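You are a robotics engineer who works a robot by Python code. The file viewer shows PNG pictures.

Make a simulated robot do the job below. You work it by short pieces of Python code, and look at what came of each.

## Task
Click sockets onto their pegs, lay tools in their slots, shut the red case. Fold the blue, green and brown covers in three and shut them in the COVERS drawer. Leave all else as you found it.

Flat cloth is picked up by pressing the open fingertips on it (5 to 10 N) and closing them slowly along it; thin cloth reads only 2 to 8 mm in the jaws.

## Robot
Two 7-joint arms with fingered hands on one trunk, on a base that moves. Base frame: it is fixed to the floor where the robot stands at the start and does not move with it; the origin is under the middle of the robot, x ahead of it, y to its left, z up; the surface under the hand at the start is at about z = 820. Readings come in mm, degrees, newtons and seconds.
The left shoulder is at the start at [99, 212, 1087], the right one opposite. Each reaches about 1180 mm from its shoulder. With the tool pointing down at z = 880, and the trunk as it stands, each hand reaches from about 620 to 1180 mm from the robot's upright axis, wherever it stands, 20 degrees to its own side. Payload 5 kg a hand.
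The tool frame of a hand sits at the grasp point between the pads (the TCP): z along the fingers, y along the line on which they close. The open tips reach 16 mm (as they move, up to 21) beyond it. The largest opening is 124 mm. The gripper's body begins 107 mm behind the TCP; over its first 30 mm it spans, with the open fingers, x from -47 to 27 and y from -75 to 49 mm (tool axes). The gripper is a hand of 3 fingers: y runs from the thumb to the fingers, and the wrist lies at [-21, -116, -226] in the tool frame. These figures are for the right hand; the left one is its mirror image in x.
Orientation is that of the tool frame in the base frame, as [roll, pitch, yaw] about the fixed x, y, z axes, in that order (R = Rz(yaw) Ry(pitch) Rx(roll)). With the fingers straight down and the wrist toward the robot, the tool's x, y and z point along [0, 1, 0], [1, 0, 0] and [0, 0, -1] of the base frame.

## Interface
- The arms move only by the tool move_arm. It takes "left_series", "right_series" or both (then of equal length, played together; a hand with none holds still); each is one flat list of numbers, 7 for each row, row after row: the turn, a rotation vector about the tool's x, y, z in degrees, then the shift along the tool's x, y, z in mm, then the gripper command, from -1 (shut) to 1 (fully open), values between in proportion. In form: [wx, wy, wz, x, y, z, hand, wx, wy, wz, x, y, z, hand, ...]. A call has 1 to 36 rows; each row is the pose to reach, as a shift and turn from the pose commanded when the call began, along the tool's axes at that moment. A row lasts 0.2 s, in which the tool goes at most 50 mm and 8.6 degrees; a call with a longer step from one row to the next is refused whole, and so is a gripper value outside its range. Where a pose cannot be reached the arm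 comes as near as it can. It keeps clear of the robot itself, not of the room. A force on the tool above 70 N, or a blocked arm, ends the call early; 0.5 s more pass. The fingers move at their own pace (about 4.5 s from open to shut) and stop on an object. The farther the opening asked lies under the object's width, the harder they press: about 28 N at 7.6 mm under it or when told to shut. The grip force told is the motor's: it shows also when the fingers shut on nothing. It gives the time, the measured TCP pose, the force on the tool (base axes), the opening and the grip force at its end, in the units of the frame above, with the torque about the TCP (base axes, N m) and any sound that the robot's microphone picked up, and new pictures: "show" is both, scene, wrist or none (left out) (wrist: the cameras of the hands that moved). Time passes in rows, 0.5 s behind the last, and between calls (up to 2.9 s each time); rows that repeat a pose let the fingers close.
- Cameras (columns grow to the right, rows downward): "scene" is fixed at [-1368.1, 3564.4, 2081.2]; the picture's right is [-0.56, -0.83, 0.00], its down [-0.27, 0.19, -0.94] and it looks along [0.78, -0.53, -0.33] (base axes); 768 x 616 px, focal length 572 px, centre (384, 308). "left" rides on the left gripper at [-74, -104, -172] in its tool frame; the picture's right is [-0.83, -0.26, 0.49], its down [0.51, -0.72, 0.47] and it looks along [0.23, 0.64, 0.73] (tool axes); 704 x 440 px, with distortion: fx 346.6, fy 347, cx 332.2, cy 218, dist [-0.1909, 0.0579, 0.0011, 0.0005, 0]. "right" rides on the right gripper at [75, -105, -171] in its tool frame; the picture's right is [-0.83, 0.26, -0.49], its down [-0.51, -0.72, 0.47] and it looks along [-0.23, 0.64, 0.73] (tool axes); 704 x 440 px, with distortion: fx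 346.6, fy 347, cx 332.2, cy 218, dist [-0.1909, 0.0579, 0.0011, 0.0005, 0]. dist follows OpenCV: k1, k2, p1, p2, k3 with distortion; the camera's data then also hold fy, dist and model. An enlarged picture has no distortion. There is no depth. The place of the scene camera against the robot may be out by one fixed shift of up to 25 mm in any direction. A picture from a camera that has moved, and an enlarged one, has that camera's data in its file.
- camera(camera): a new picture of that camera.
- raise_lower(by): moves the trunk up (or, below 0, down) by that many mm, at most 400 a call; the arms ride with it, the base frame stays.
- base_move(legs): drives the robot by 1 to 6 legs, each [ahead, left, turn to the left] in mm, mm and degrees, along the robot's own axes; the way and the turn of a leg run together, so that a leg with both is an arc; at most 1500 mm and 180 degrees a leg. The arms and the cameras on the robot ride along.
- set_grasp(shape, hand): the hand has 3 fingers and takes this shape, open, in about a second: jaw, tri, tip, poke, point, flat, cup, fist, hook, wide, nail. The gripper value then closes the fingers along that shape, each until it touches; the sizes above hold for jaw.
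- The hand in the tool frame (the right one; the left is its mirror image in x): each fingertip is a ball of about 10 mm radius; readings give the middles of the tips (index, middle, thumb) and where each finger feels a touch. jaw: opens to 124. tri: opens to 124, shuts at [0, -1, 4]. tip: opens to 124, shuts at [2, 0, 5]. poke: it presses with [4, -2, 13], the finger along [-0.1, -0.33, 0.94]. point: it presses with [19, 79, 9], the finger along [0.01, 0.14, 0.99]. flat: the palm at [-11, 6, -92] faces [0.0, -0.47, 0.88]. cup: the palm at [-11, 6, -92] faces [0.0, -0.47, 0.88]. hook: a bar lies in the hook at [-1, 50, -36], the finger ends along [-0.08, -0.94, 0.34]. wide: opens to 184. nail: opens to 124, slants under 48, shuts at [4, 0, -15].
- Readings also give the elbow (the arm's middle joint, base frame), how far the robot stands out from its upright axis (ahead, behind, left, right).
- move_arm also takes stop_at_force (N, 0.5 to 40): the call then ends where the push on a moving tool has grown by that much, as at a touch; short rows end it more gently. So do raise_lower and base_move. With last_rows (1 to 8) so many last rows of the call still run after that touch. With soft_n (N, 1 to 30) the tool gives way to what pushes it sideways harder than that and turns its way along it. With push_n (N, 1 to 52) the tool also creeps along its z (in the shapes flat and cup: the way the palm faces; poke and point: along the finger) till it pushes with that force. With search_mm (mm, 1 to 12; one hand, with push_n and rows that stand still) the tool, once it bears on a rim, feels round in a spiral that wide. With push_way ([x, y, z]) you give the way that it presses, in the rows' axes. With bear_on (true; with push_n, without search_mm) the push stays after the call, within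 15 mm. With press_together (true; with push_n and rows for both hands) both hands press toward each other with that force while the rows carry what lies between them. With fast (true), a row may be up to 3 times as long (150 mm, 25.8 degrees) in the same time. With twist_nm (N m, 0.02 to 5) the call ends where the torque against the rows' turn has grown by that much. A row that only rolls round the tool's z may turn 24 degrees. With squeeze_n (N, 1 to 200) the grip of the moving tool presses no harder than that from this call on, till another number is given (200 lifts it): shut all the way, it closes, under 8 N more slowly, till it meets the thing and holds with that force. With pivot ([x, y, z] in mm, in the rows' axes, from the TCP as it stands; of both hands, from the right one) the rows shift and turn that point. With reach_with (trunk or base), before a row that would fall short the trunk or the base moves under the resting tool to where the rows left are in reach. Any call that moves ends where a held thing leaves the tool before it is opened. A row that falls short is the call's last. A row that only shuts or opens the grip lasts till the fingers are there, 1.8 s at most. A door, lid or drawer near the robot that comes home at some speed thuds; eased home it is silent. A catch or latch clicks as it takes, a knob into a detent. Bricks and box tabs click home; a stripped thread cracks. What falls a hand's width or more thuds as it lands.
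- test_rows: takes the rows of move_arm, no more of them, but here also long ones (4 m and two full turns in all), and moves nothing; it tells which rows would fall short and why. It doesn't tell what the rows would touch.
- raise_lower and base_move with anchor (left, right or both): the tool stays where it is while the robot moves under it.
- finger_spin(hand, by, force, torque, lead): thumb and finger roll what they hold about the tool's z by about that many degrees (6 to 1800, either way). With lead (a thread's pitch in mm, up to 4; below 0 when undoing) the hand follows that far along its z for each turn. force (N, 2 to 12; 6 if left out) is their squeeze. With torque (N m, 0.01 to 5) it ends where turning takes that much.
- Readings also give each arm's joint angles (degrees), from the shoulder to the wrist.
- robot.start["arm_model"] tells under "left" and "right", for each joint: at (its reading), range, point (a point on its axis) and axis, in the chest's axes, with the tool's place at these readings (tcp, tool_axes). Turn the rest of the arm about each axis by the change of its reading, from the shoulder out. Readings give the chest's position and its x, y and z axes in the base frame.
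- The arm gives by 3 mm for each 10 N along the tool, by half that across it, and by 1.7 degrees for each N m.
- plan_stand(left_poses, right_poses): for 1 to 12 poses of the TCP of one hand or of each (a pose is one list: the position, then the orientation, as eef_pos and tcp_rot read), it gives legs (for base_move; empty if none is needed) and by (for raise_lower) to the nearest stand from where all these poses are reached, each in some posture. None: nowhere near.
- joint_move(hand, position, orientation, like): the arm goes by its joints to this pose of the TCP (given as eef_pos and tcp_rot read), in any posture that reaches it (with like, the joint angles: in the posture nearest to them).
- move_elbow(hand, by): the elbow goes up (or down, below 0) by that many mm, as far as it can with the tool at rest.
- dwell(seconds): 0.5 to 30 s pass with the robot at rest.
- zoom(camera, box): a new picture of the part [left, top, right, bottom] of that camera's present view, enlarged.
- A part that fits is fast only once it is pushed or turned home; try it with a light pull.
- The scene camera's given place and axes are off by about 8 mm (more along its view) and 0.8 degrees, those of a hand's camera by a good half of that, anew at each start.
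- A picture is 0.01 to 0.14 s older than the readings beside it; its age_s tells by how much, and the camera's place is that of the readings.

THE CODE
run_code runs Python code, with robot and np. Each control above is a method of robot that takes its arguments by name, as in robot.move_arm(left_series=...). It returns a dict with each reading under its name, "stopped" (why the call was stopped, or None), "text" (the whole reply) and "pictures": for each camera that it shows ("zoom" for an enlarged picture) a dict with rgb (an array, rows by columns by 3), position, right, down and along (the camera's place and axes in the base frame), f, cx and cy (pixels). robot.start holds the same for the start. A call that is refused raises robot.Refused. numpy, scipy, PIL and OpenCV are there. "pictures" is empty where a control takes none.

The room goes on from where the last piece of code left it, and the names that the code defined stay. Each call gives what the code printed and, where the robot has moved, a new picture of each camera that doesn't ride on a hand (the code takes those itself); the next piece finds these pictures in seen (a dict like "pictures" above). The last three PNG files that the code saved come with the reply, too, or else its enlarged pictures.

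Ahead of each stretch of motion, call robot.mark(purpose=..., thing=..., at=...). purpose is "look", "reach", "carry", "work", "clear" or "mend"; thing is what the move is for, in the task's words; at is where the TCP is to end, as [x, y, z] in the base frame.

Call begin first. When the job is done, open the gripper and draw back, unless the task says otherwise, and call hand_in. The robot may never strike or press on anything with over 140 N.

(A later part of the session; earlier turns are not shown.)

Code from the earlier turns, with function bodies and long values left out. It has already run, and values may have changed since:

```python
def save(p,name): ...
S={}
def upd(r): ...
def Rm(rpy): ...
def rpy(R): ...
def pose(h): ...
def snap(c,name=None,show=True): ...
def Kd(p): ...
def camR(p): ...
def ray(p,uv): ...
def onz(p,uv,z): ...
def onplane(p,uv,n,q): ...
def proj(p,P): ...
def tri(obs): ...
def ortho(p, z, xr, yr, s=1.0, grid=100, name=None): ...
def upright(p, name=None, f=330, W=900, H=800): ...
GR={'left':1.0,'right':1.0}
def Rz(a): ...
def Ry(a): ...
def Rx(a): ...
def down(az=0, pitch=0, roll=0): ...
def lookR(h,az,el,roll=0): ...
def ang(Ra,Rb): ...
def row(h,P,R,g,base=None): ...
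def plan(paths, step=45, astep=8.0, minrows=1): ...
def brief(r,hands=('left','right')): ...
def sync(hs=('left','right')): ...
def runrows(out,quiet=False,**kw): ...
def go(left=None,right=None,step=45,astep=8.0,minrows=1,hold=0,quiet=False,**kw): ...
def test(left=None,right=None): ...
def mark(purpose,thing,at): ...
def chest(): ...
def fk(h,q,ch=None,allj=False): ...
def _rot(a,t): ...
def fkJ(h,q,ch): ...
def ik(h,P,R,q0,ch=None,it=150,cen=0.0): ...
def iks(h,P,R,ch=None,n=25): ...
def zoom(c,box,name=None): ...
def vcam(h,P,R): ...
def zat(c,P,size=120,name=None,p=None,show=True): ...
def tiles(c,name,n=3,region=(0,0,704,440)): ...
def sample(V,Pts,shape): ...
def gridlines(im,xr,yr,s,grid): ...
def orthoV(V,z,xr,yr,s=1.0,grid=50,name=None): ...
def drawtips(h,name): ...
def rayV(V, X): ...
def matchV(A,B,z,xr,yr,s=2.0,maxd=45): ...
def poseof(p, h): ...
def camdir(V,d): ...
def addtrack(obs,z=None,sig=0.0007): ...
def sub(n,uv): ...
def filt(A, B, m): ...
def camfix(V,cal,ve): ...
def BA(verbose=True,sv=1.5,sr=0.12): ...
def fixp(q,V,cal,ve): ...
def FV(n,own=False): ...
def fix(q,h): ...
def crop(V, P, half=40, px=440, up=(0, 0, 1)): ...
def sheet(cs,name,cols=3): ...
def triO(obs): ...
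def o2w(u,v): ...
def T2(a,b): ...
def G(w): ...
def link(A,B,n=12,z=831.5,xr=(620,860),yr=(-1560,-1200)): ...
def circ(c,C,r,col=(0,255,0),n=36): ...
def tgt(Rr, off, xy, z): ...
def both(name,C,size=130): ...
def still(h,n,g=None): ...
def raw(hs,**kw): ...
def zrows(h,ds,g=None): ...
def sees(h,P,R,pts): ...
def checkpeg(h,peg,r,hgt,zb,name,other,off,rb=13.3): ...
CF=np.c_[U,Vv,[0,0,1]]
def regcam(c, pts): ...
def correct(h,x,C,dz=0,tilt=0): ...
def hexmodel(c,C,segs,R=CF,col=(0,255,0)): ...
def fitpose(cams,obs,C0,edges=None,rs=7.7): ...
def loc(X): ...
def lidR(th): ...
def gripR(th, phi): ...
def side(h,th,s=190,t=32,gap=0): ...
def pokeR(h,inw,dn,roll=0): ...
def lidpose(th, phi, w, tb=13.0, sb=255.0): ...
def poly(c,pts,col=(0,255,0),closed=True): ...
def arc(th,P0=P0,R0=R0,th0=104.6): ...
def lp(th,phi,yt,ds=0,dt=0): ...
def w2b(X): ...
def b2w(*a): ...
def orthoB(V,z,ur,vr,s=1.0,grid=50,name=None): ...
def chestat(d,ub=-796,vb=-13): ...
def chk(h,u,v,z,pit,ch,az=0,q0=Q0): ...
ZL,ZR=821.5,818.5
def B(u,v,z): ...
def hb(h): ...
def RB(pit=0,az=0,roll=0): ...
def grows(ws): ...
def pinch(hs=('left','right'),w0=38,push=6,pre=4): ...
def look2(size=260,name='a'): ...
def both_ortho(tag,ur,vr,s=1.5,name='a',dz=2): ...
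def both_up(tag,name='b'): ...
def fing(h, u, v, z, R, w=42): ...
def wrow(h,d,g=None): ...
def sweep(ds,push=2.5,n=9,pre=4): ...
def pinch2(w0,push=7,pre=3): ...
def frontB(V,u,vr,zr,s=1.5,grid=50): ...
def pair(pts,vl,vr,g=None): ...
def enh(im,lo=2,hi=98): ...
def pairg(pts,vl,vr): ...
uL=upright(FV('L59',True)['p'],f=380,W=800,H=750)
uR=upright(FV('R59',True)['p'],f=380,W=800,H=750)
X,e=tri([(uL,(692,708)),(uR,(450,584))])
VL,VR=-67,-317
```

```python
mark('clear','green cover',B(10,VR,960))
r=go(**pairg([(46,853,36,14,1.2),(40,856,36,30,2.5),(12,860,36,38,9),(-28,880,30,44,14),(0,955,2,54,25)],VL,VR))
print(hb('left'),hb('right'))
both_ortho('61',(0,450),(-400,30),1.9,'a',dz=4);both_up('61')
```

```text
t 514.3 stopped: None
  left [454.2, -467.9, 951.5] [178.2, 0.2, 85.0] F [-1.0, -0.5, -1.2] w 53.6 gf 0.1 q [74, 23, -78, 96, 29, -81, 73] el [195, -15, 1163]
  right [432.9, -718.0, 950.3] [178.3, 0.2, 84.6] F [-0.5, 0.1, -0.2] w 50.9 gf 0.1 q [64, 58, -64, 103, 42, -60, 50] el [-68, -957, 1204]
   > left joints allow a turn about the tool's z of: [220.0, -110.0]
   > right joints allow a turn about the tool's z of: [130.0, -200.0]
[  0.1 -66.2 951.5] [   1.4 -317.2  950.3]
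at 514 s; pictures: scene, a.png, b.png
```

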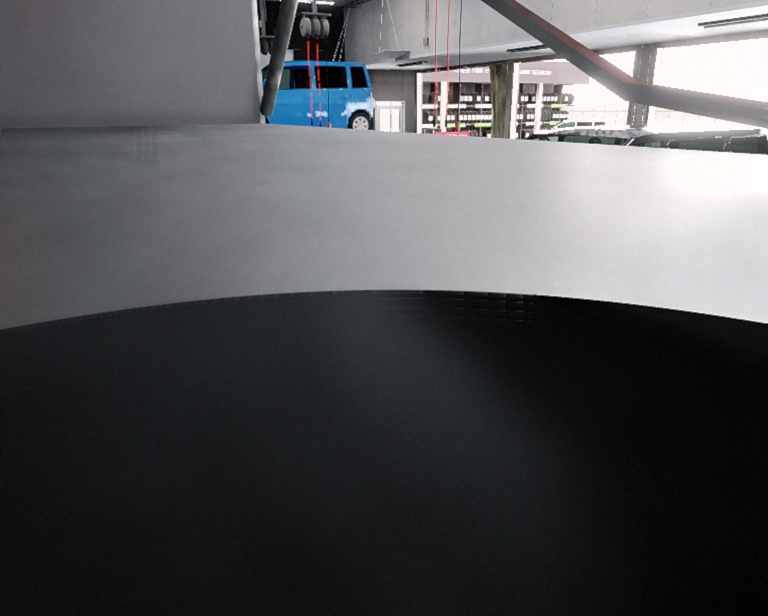

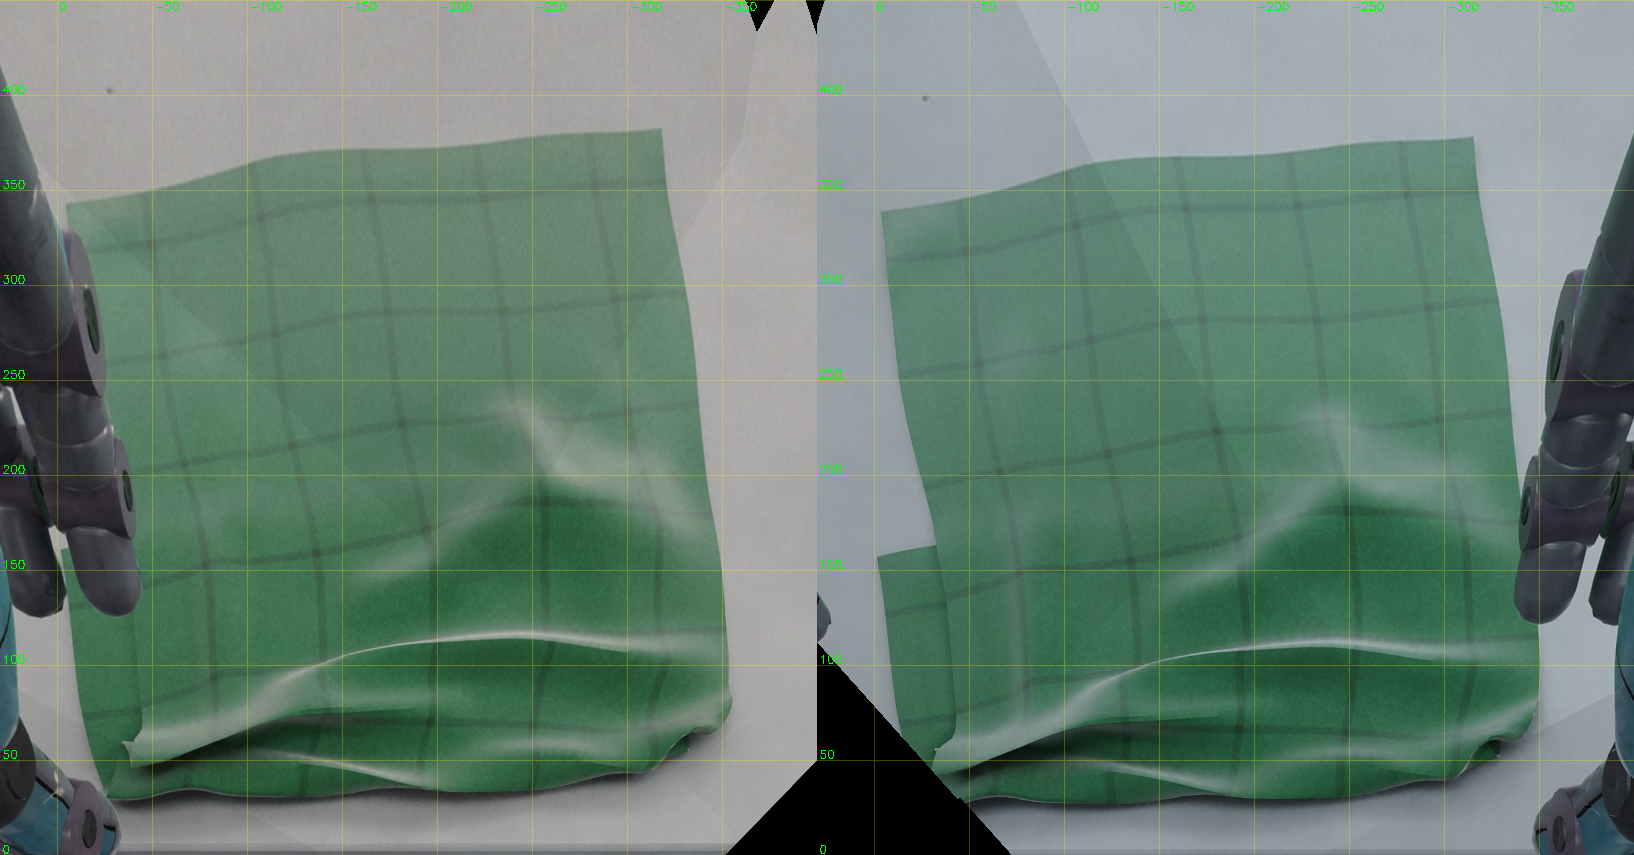

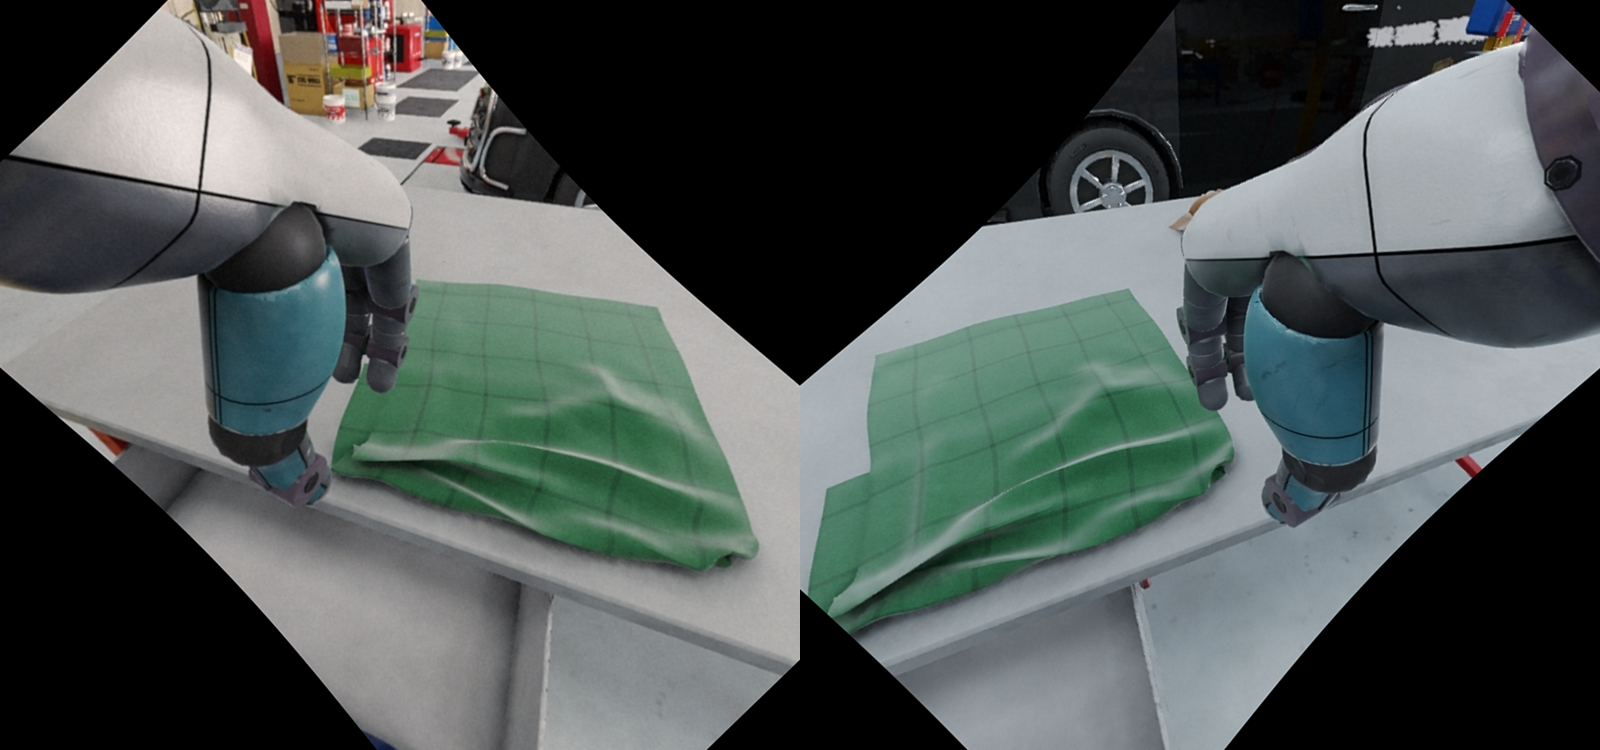

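```python
Ra=RB(0,8)
mark('reach','green cover',B(194,-290,ZR+14))
r=go(left=[(B(110,-64,915),RB(0,5),G(74),30),(B(159,-62,ZL+45),Ra,G(80),20)],right=[(B(130,-298,915),RB(0,5),G(74),30),(B(194,-290,ZR+50),Ra,G(80),20)])
print(hb('left'),hb('right'))
both_ortho('62',(60,400),(-400,30),1.9,'a',dz=5);both_up('62')
```

```text
t 516.8 stopped: None
  left [611.3, -477.3, 862.1] [-179.7, 0.0, 93.1] F [-1.0, -0.3, -0.9] w 78.8 gf 0.0 q [75, 8, -78, 57, 31, -64, 66] el [208, -134, 1160]
  right [627.6, -708.9, 866.4] [180.0, 0.4, 92.8] F [-1.0, 0.0, -0.4] w 80.6 gf 0.0 q [72, 33, -66, 56, 56, -46, 17] el [84, -814, 1168]
   > left joints allow a turn about the tool's z of: [80.0, -50.0]
   > right joints allow a turn about the tool's z of: [90.0, -50.0]
[157.4 -61.4 862.1] [ 194.5 -290.6  866.4]
at 517 s; pictures: scene, a.png, b.png
```

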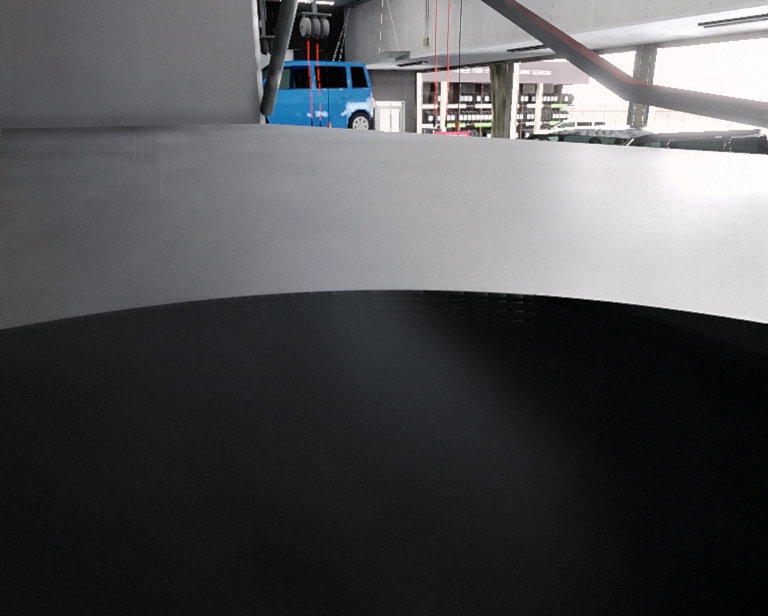

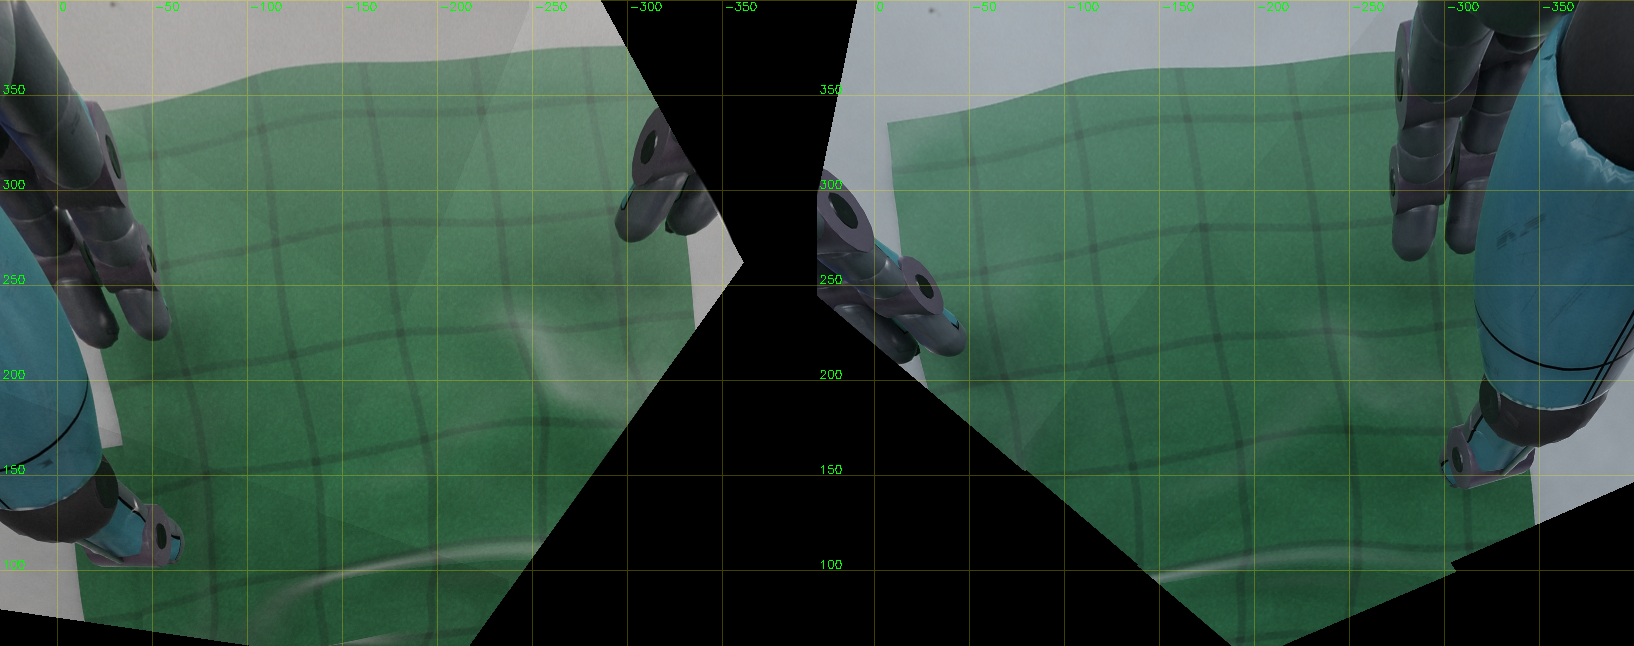

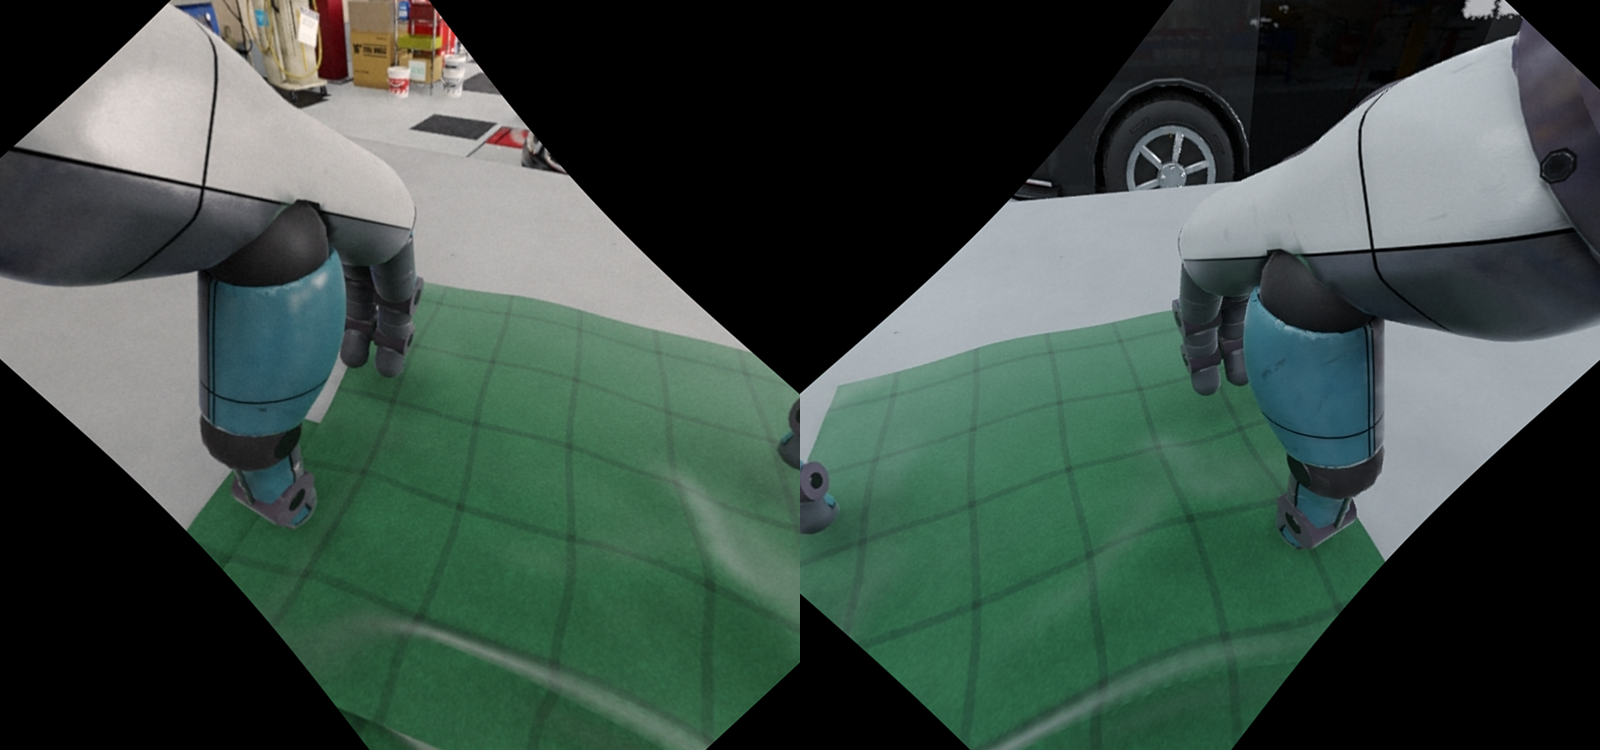

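```python
def pinch3(w0,push=7):
    hs=list(w0)
    r=raw(hs,**{h+'_series':grows([w0[h]]*3) for h in hs},push_n=push)
    r=raw(hs,**{h+'_series':grows([0,0]) for h in hs},push_n=push)
    for h in hs: GR[h]=-1;print(h,hb(h),S[h+'_fingertips'])
    return r
r=go(left=[(B(160,-62,ZL+24),Ra,G(80),12)],right=[(B(193,-290,ZR+25),Ra,G(80),12)])
r=pinch3({'left':80,'right':80})
tiles('left','L63',3);tiles('right','R63',3);both_up('63');look2(300,'a')
```

```text
t 518.6 stopped: None
  left [613.6, -477.5, 841.3] [-179.7, 0.0, 93.1] F [-0.7, -0.4, -1.0] w 78.8 gf 0.0 q [74, 7, -78, 54, 30, -62, 66] el [204, -142, 1151]
  right [626.7, -709.9, 841.4] [180.0, 0.4, 92.8] F [-0.5, -0.1, -0.5] w 80.6 gf 0.0 q [71, 32, -67, 54, 56, -44, 16] el [85, -807, 1161]
   > left joints allow a turn about the tool's z of: [80.0, -50.0]
   > right joints allow a turn about the tool's z of: [90.0, -40.0]
t 519.8 stopped: None
  left [613.6, -477.8, 837.1] [179.7, -0.1, 93.1] F [0.2, 0.4, 8.7] w 79.0 gf 0.2 q [74, 7, -78, 54, 29, -62, 66] el [202, -145, 1149]
  right [625.8, -708.7, 834.3] [180.0, 0.4, 92.8] F [0.2, -0.3, 3.2] w 80.6 gf 0.1 q [70, 31, -67, 53, 56, -43, 15] el [86, -803, 1158]
   > left_mean force: [-0.23, -0.03, 3.71]
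   > right_mean force: [-0.33, 0.0, 0.87]
   > left joints allow a turn about the tool's z of: [80.0, -50.0]
   > right joints allow a turn about the tool's z of: [90.0, -40.0]
t 524.1 stopped: None
  left [612.3, -479.4, 837.7] [-179.6, 0.2, 93.1] F [-1.9, -1.7, 6.6] w 0.0 gf 27.8 q [74, 7, -77, 54, 30, -62, 65] el [202, -146, 1149]
  right [627.0, -708.1, 834.9] [179.8, -0.1, 92.8] F [-1.3, 1.0, 5.1] w 0.0 gf 28.4 q [70, 31, -67, 53, 57, -43, 15] el [86, -803, 1157]
   > left_mean force: [-1.55, -2.21, 6.21]
   > right_mean force: [-1.13, 1.0, 5.54]
   > left joints allow a turn about the tool's z of: [80.0, -50.0]
   > right joints allow a turn about the tool's z of: [90.0, -40.0]
left [158.6 -63.4 837.7] [[-9.9, 3.9, 4.9], [16.3, 4.2, 4.0], [1.6, -14.9, 4.4]]
right [ 193.8 -289.9  834.9] [[9.1, 2.8, 5.0], [-15.2, 3.7, 4.9], [-0.1, -17.1, 3.1]]
at 524 s; pictures: scene, b.png, a.png
```

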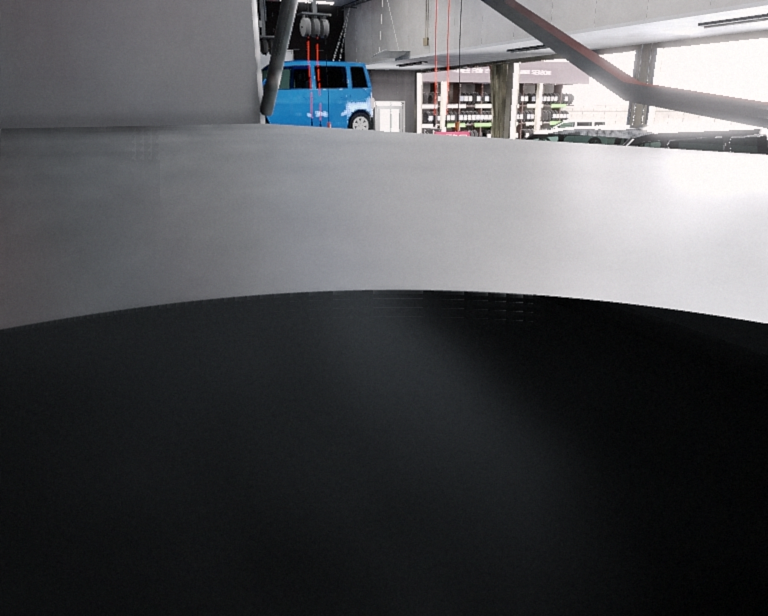

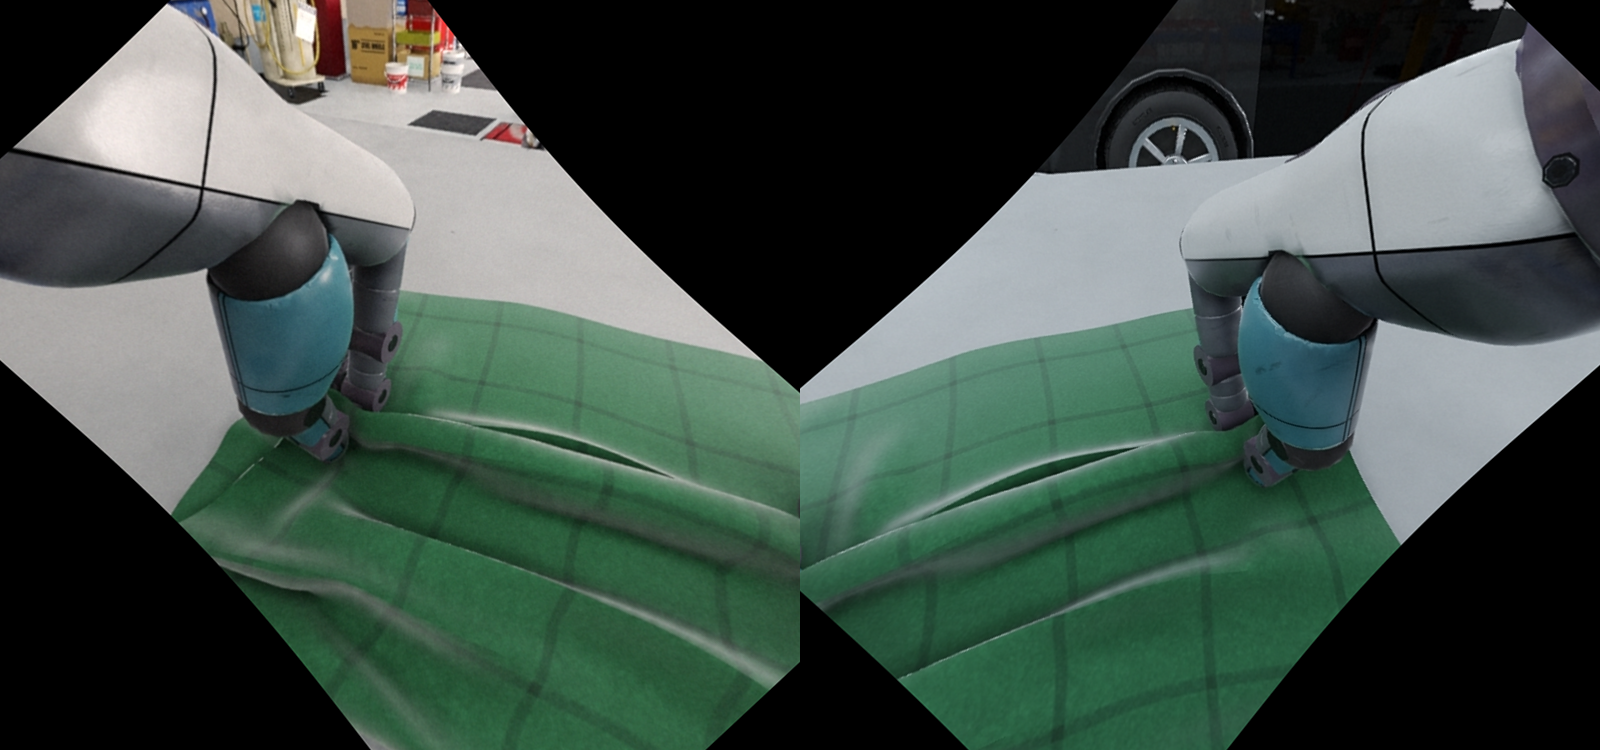

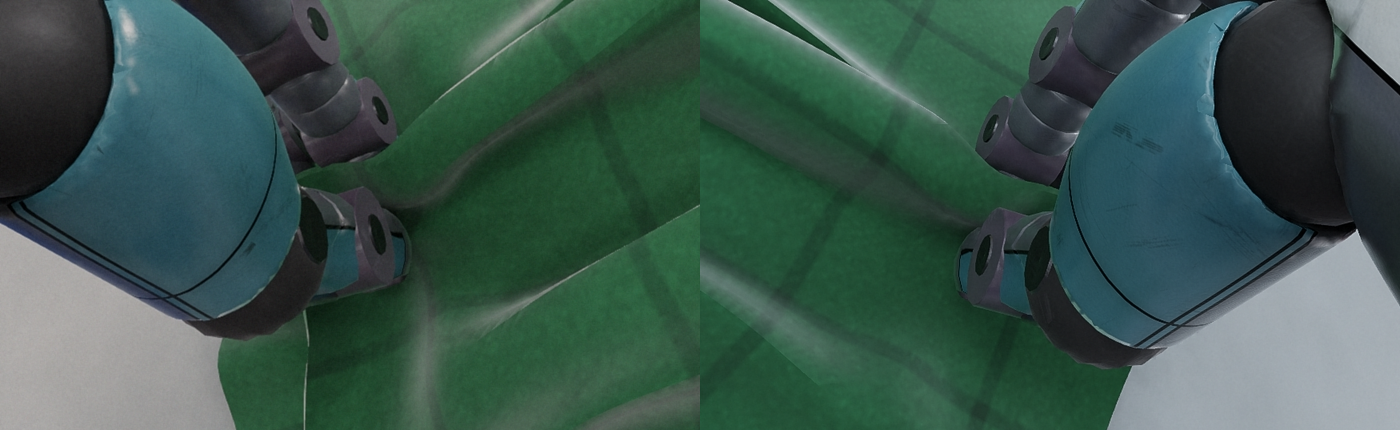

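```python
mark('carry','green cover',B(-148,-122,690))
r=go(left=[(B(159,-63,862),Ra,None,10),(B(165,-60,950),RB(0,6),None,22),(B(165,-50,1030),RB(0,2),None,22),(B(140,-20,1055),RB(0),None,25)],
     right=[(B(193,-290,859),Ra,None,10),(B(188,-291,947),RB(0,6),None,22),(B(172,-283,1027),RB(0,2),None,22),(B(140,-254,1052),RB(0),None,25)])
for h in('left','right'): print(h,hb(h),S[h+'_fingertips'])
tiles('left','L64',3);tiles('right','R64',3);both_up('64')
sheet([frontB('L64',130,(-340,60),(820,1100),2),frontB('R64',130,(-340,60),(820,1100),2)],'a',2)
```

```text
t 527.4 stopped: None
  left [597.9, -433.9, 1049.6] [179.6, -0.3, 84.6] F [-0.9, -2.0, -1.3] w 0.0 gf 28.2 q [83, 19, -72, 76, 40, -75, 55] el [226, -46, 1229]
  right [576.6, -667.5, 1047.0] [-179.8, 0.5, 84.9] F [-0.8, 1.7, -0.2] w 0.0 gf 28.3 q [79, 41, -65, 82, 50, -67, 39] el [65, -871, 1232]
   > left joints allow a turn about the tool's z of: [110.0, -100.0]
   > right joints allow a turn about the tool's z of: [130.0, -100.0]
left [ 140.2  -19.4 1049.6] [[-9.0, 3.9, 4.6], [16.3, 4.2, 4.0], [1.6, -14.9, 4.4]]
right [ 140. -254. 1047.] [[9.1, 2.8, 5.0], [-15.2, 3.1, 5.3], [-0.1, -17.1, 3.1]]
at 530 s; pictures: scene, b.png, a.png
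```

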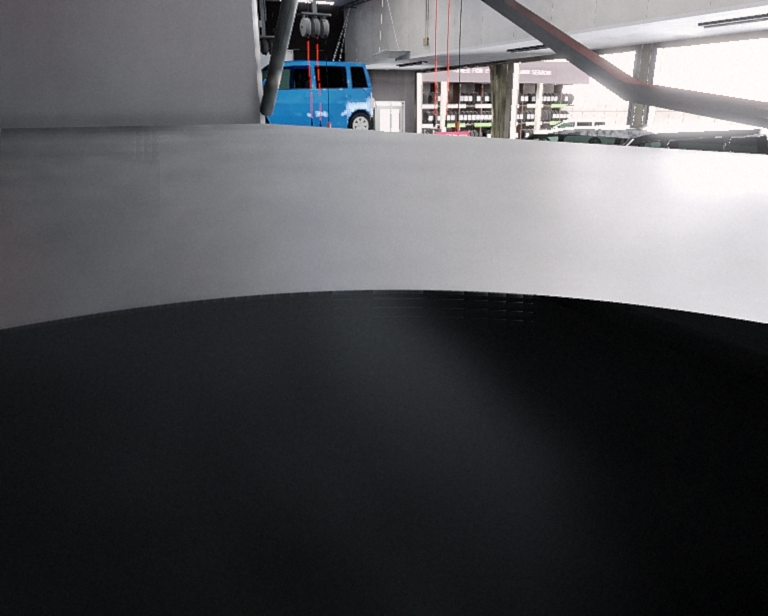

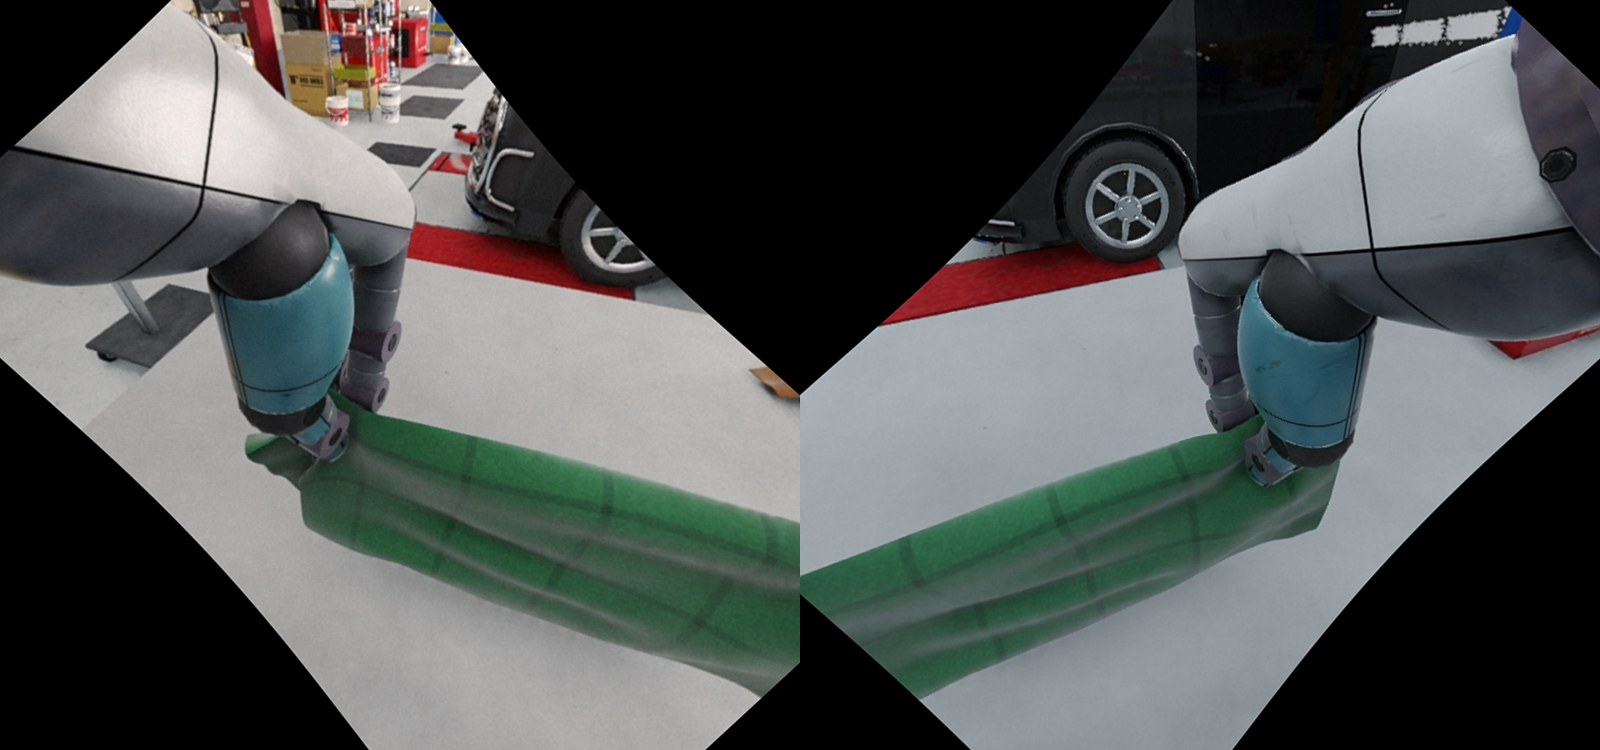

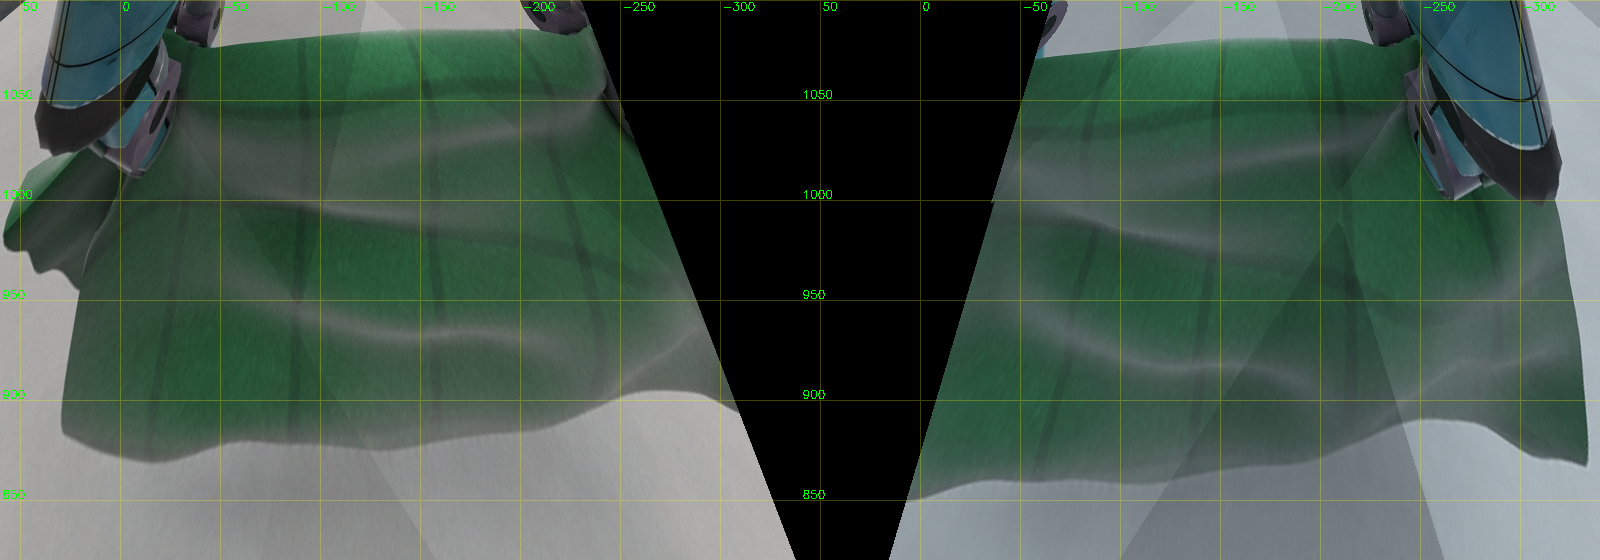

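```python
VL,VR=114,-120
r=go(left=[(B(-20,75,1042),RB(0),None,32),(B(-125,110,990),RB(0),None,32),(B(-220,VL,918),RB(0),None,28),(B(-287,VL,850),RB(0),None,20)],
     right=[(B(-20,-159,1039),RB(0),None,32),(B(-125,-124,987),RB(0),None,32),(B(-220,VR,915),RB(0),None,28),(B(-287,VR,847),RB(0),None,20)])
for h in('left','right'): print(h,hb(h),S[h+'_fingertips'])
tiles('left','L65',3);tiles('right','R65',3);both_up('65')
```

```text
t 534.8 stopped: None
  left [185.2, -260.7, 844.7] [179.8, -0.4, 84.8] F [-0.8, -4.5, -1.2] w 0.0 gf 28.0 q [53, 52, -85, 134, 9, -82, 85] el [20, 206, 1125]
  right [162.8, -496.0, 843.2] [-179.8, 0.0, 85.0] F [0.0, 4.4, -0.5] w 0.0 gf 28.4 q [50, 52, -81, 133, 9, -81, 83] el [-96, -924, 1116]
   > left joints allow a turn about the tool's z of: [290.0, -40.0]
   > right joints allow a turn about the tool's z of: [40.0, -280.0]
left [-286.4  116.1  844.7] [[-9.0, 3.9, 4.6], [16.3, 4.2, 4.0], [1.5, -14.1, 4.5]]
right [-287.6 -120.3  843.2] [[9.1, 2.8, 5.0], [-15.2, 3.1, 5.3], [-0.1, -17.1, 3.1]]
at 536 s; pictures: scene, b.png
```

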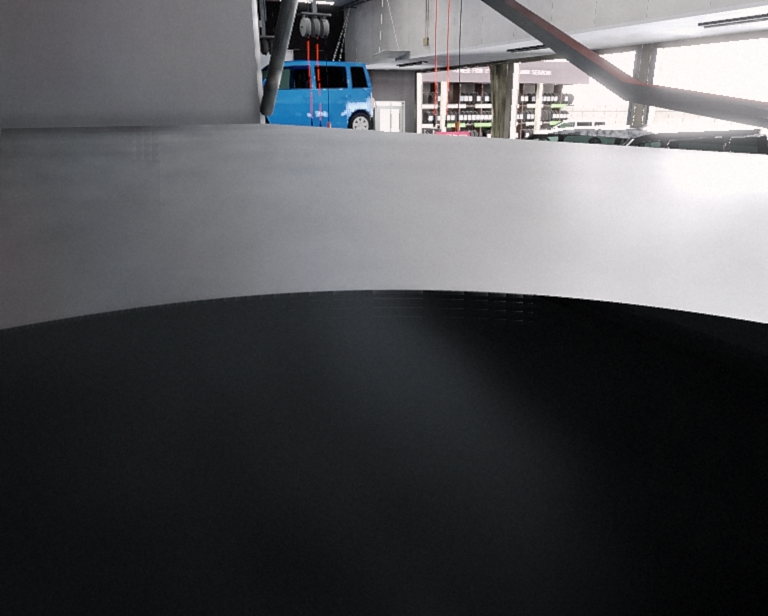

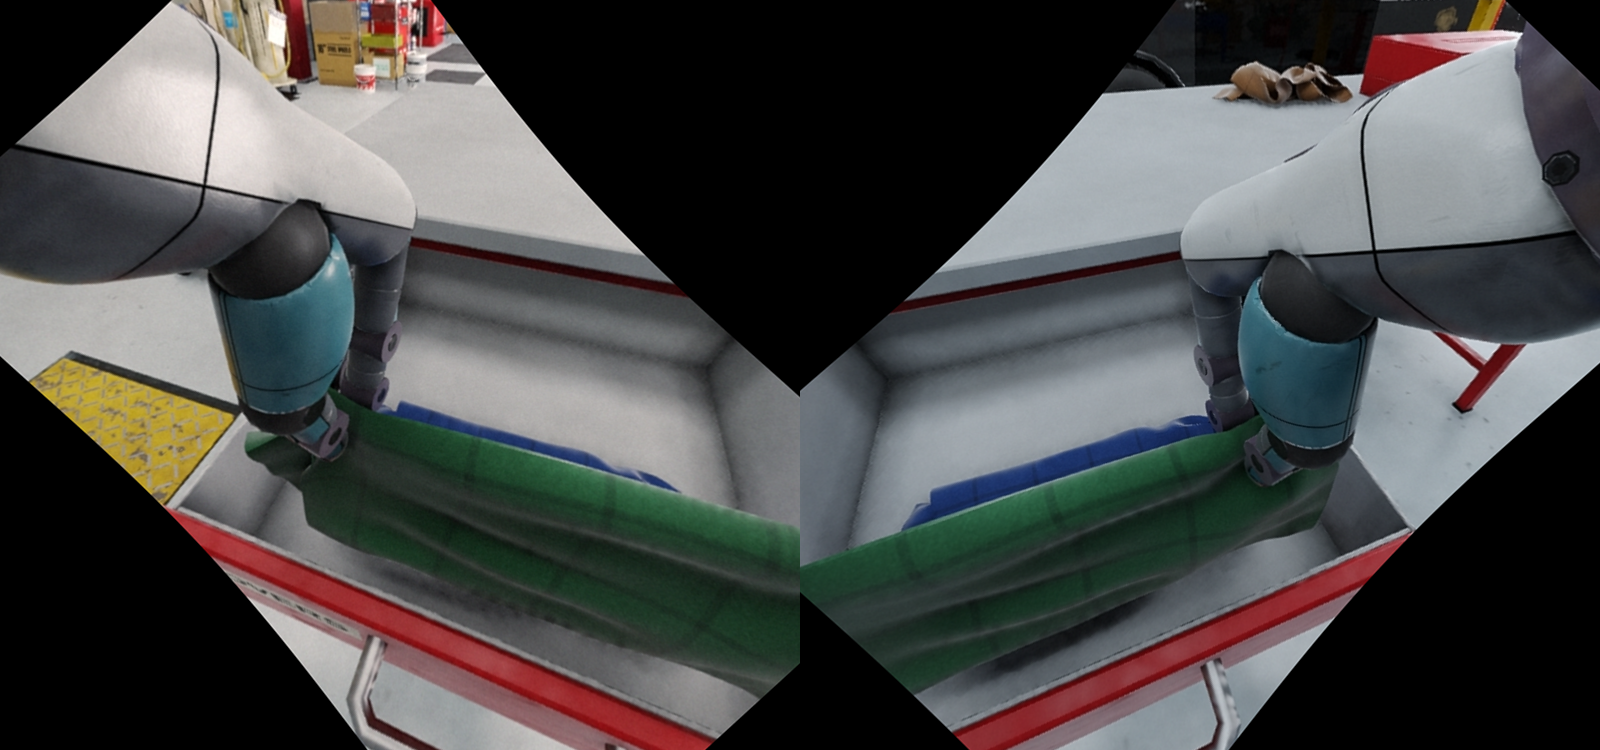

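```python
VL,VR=113,-119
ZT=655
r=go(**pair([(-282,ZT+172,0,15),(-265,ZT+150,-3,15),(-208,ZT+97,-13,16),(-166,ZT+54,-22,16),(-141,ZT+33,-26,12)],VL,VR))
for h in('left','right'): print(h,hb(h),S[h+'_fingertips'])
tiles('left','L66',3);tiles('right','R66',3);both_up('66')
sheet([orthoB(FV('L66',True),665,(-350,-50),(-250,250),1.6),orthoB(FV('R66',True),663,(-350,-50),(-250,250),1.6)],'a',2)
```

```text
t 539.3 stopped: None
  left [331.8, -273.9, 684.5] [-154.0, -0.6, 84.6] F [0.1, -3.3, -1.1] w 0.0 gf 27.8 q [60, 36, -83, 88, 46, -66, 60] el [104, 94, 1095]
  right [308.3, -509.1, 682.3] [-153.8, 0.2, 84.7] F [-0.4, 2.9, -0.1] w 0.0 gf 27.9 q [57, 36, -80, 88, 45, -68, 58] el [8, -827, 1082]
   > left joints allow a turn about the tool's z of: [140.0, -140.0]
   > right joints allow a turn about the tool's z of: [140.0, -140.0]
left [-139.2  116.1  684.5] [[-9.0, 3.9, 4.6], [16.3, 4.2, 4.0], [1.5, -14.1, 4.5]]
right [-141.5 -120.3  682.3] [[9.1, 2.8, 5.0], [-15.2, 3.1, 5.3], [-0.1, -17.1, 3.1]]
at 541 s; pictures: scene, b.png, a.png
```

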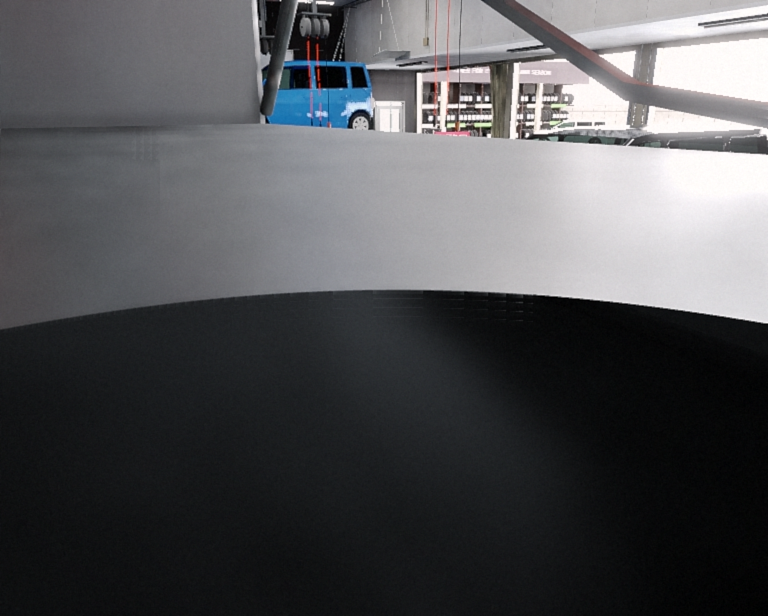

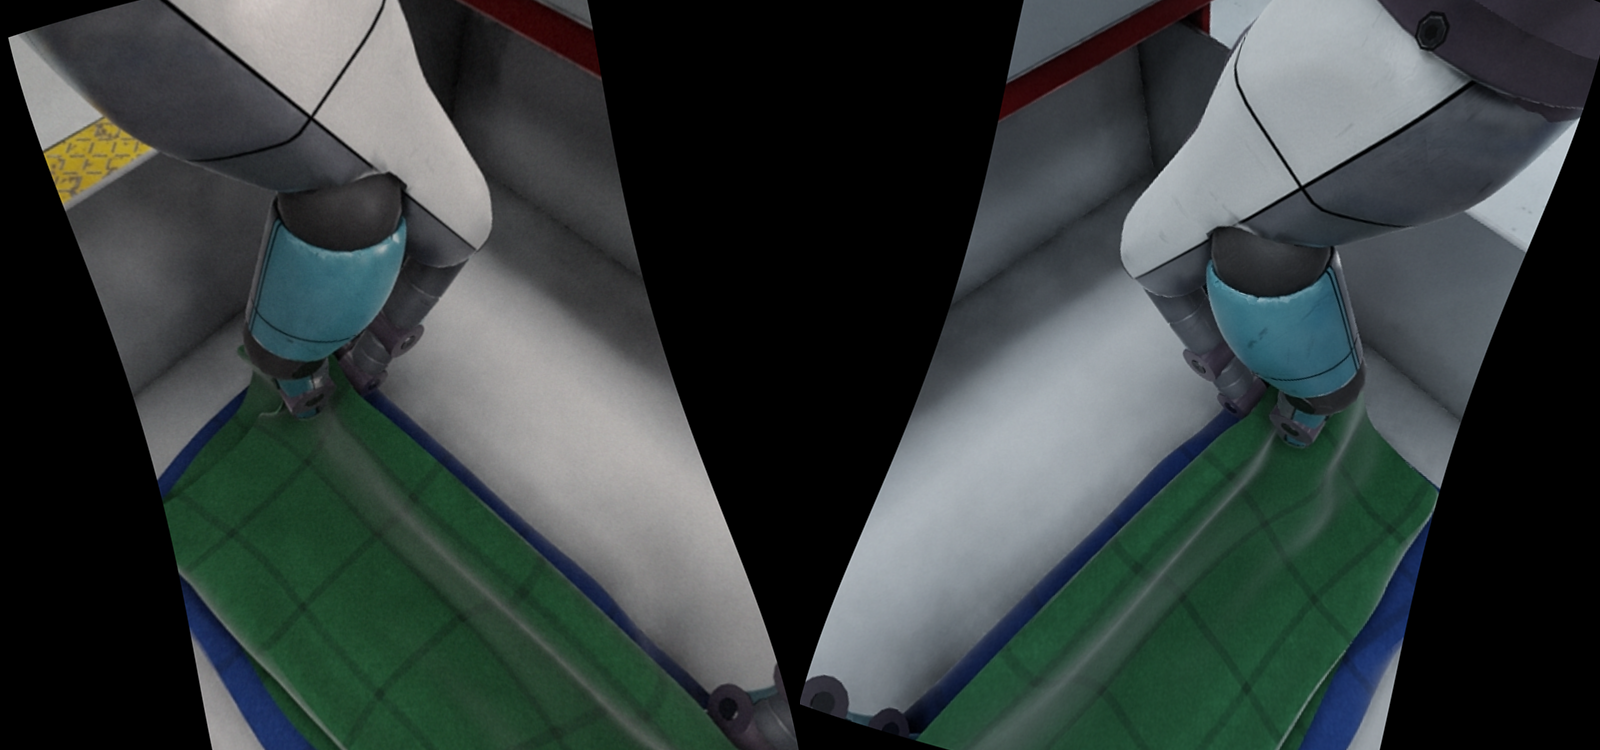

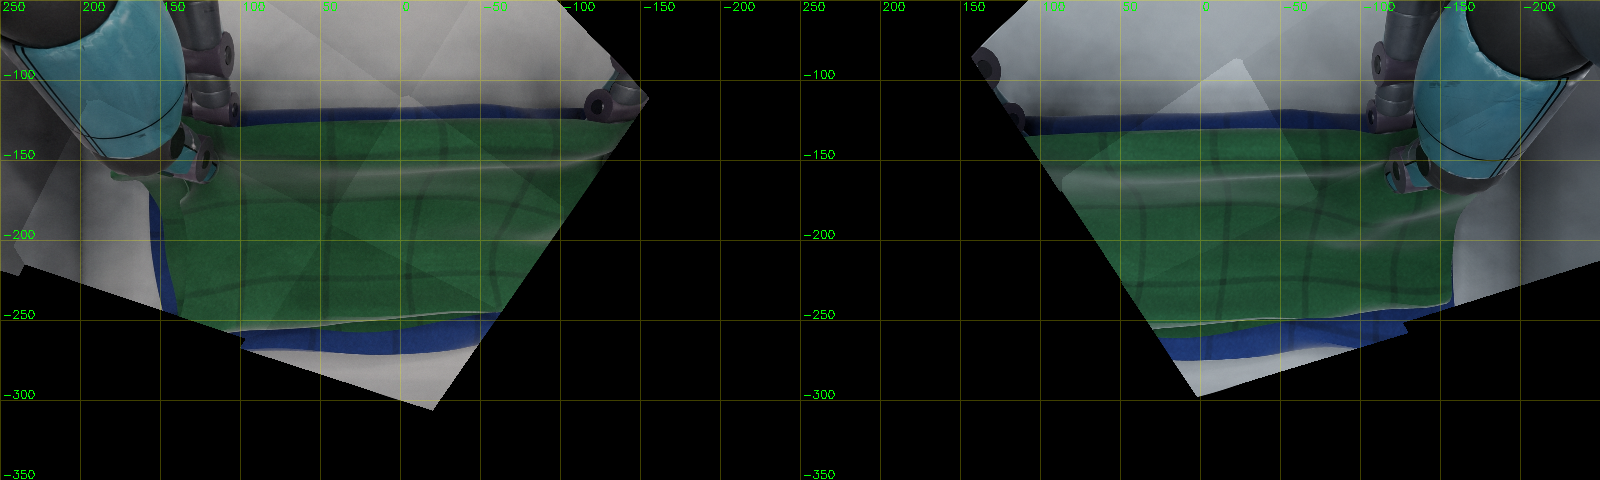

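```python
mark('clear','green cover',B(-130,VR,900))
r=go(**pairg([(-139,ZT+34,-26,14,1.2),(-133,ZT+37,-24,30,2.5),(-110,ZT+37,-16,36,9),(-87,ZT+43,-7,38,10),(-88,ZT+105,-3,42,22),(-150,900,0,48,35)],VL,VR))
for h in('left','right'): print(h,hb(h),S[h+'_fingertips'])
tiles('left','L67',3);tiles('right','R67',3);both_up('67')
sheet([orthoB(FV('L67',True),665,(-350,0),(-250,250),1.6),orthoB(FV('R67',True),663,(-350,0),(-250,250),1.6)],'a',2)
```

```text
t 546.2 stopped: None
  left [321.6, -274.2, 896.7] [179.9, -0.3, 84.9] F [-0.4, -0.6, -1.1] w 47.1 gf 0.0 q [63, 48, -79, 122, 24, -78, 77] el [78, 179, 1157]
  right [299.8, -507.7, 894.3] [-179.9, 0.2, 84.9] F [-0.5, 0.2, -0.4] w 47.3 gf 0.1 q [60, 48, -75, 122, 23, -78, 74] el [-32, -905, 1140]
   > left joints allow a turn about the tool's z of: [240.0, -90.0]
   > right joints allow a turn about the tool's z of: [90.0, -240.0]
left [-149.3  114.9  896.7] [[-8.9, 33.1, 4.7], [16.6, 33.0, 4.9], [0.3, -34.6, 2.7]]
right [-150.1 -119.7  894.3] [[9.0, 33.0, 4.9], [-15.5, 32.9, 5.1], [0.2, -35.5, 4.1]]
at 546 s; pictures: scene, b.png, a.png
```

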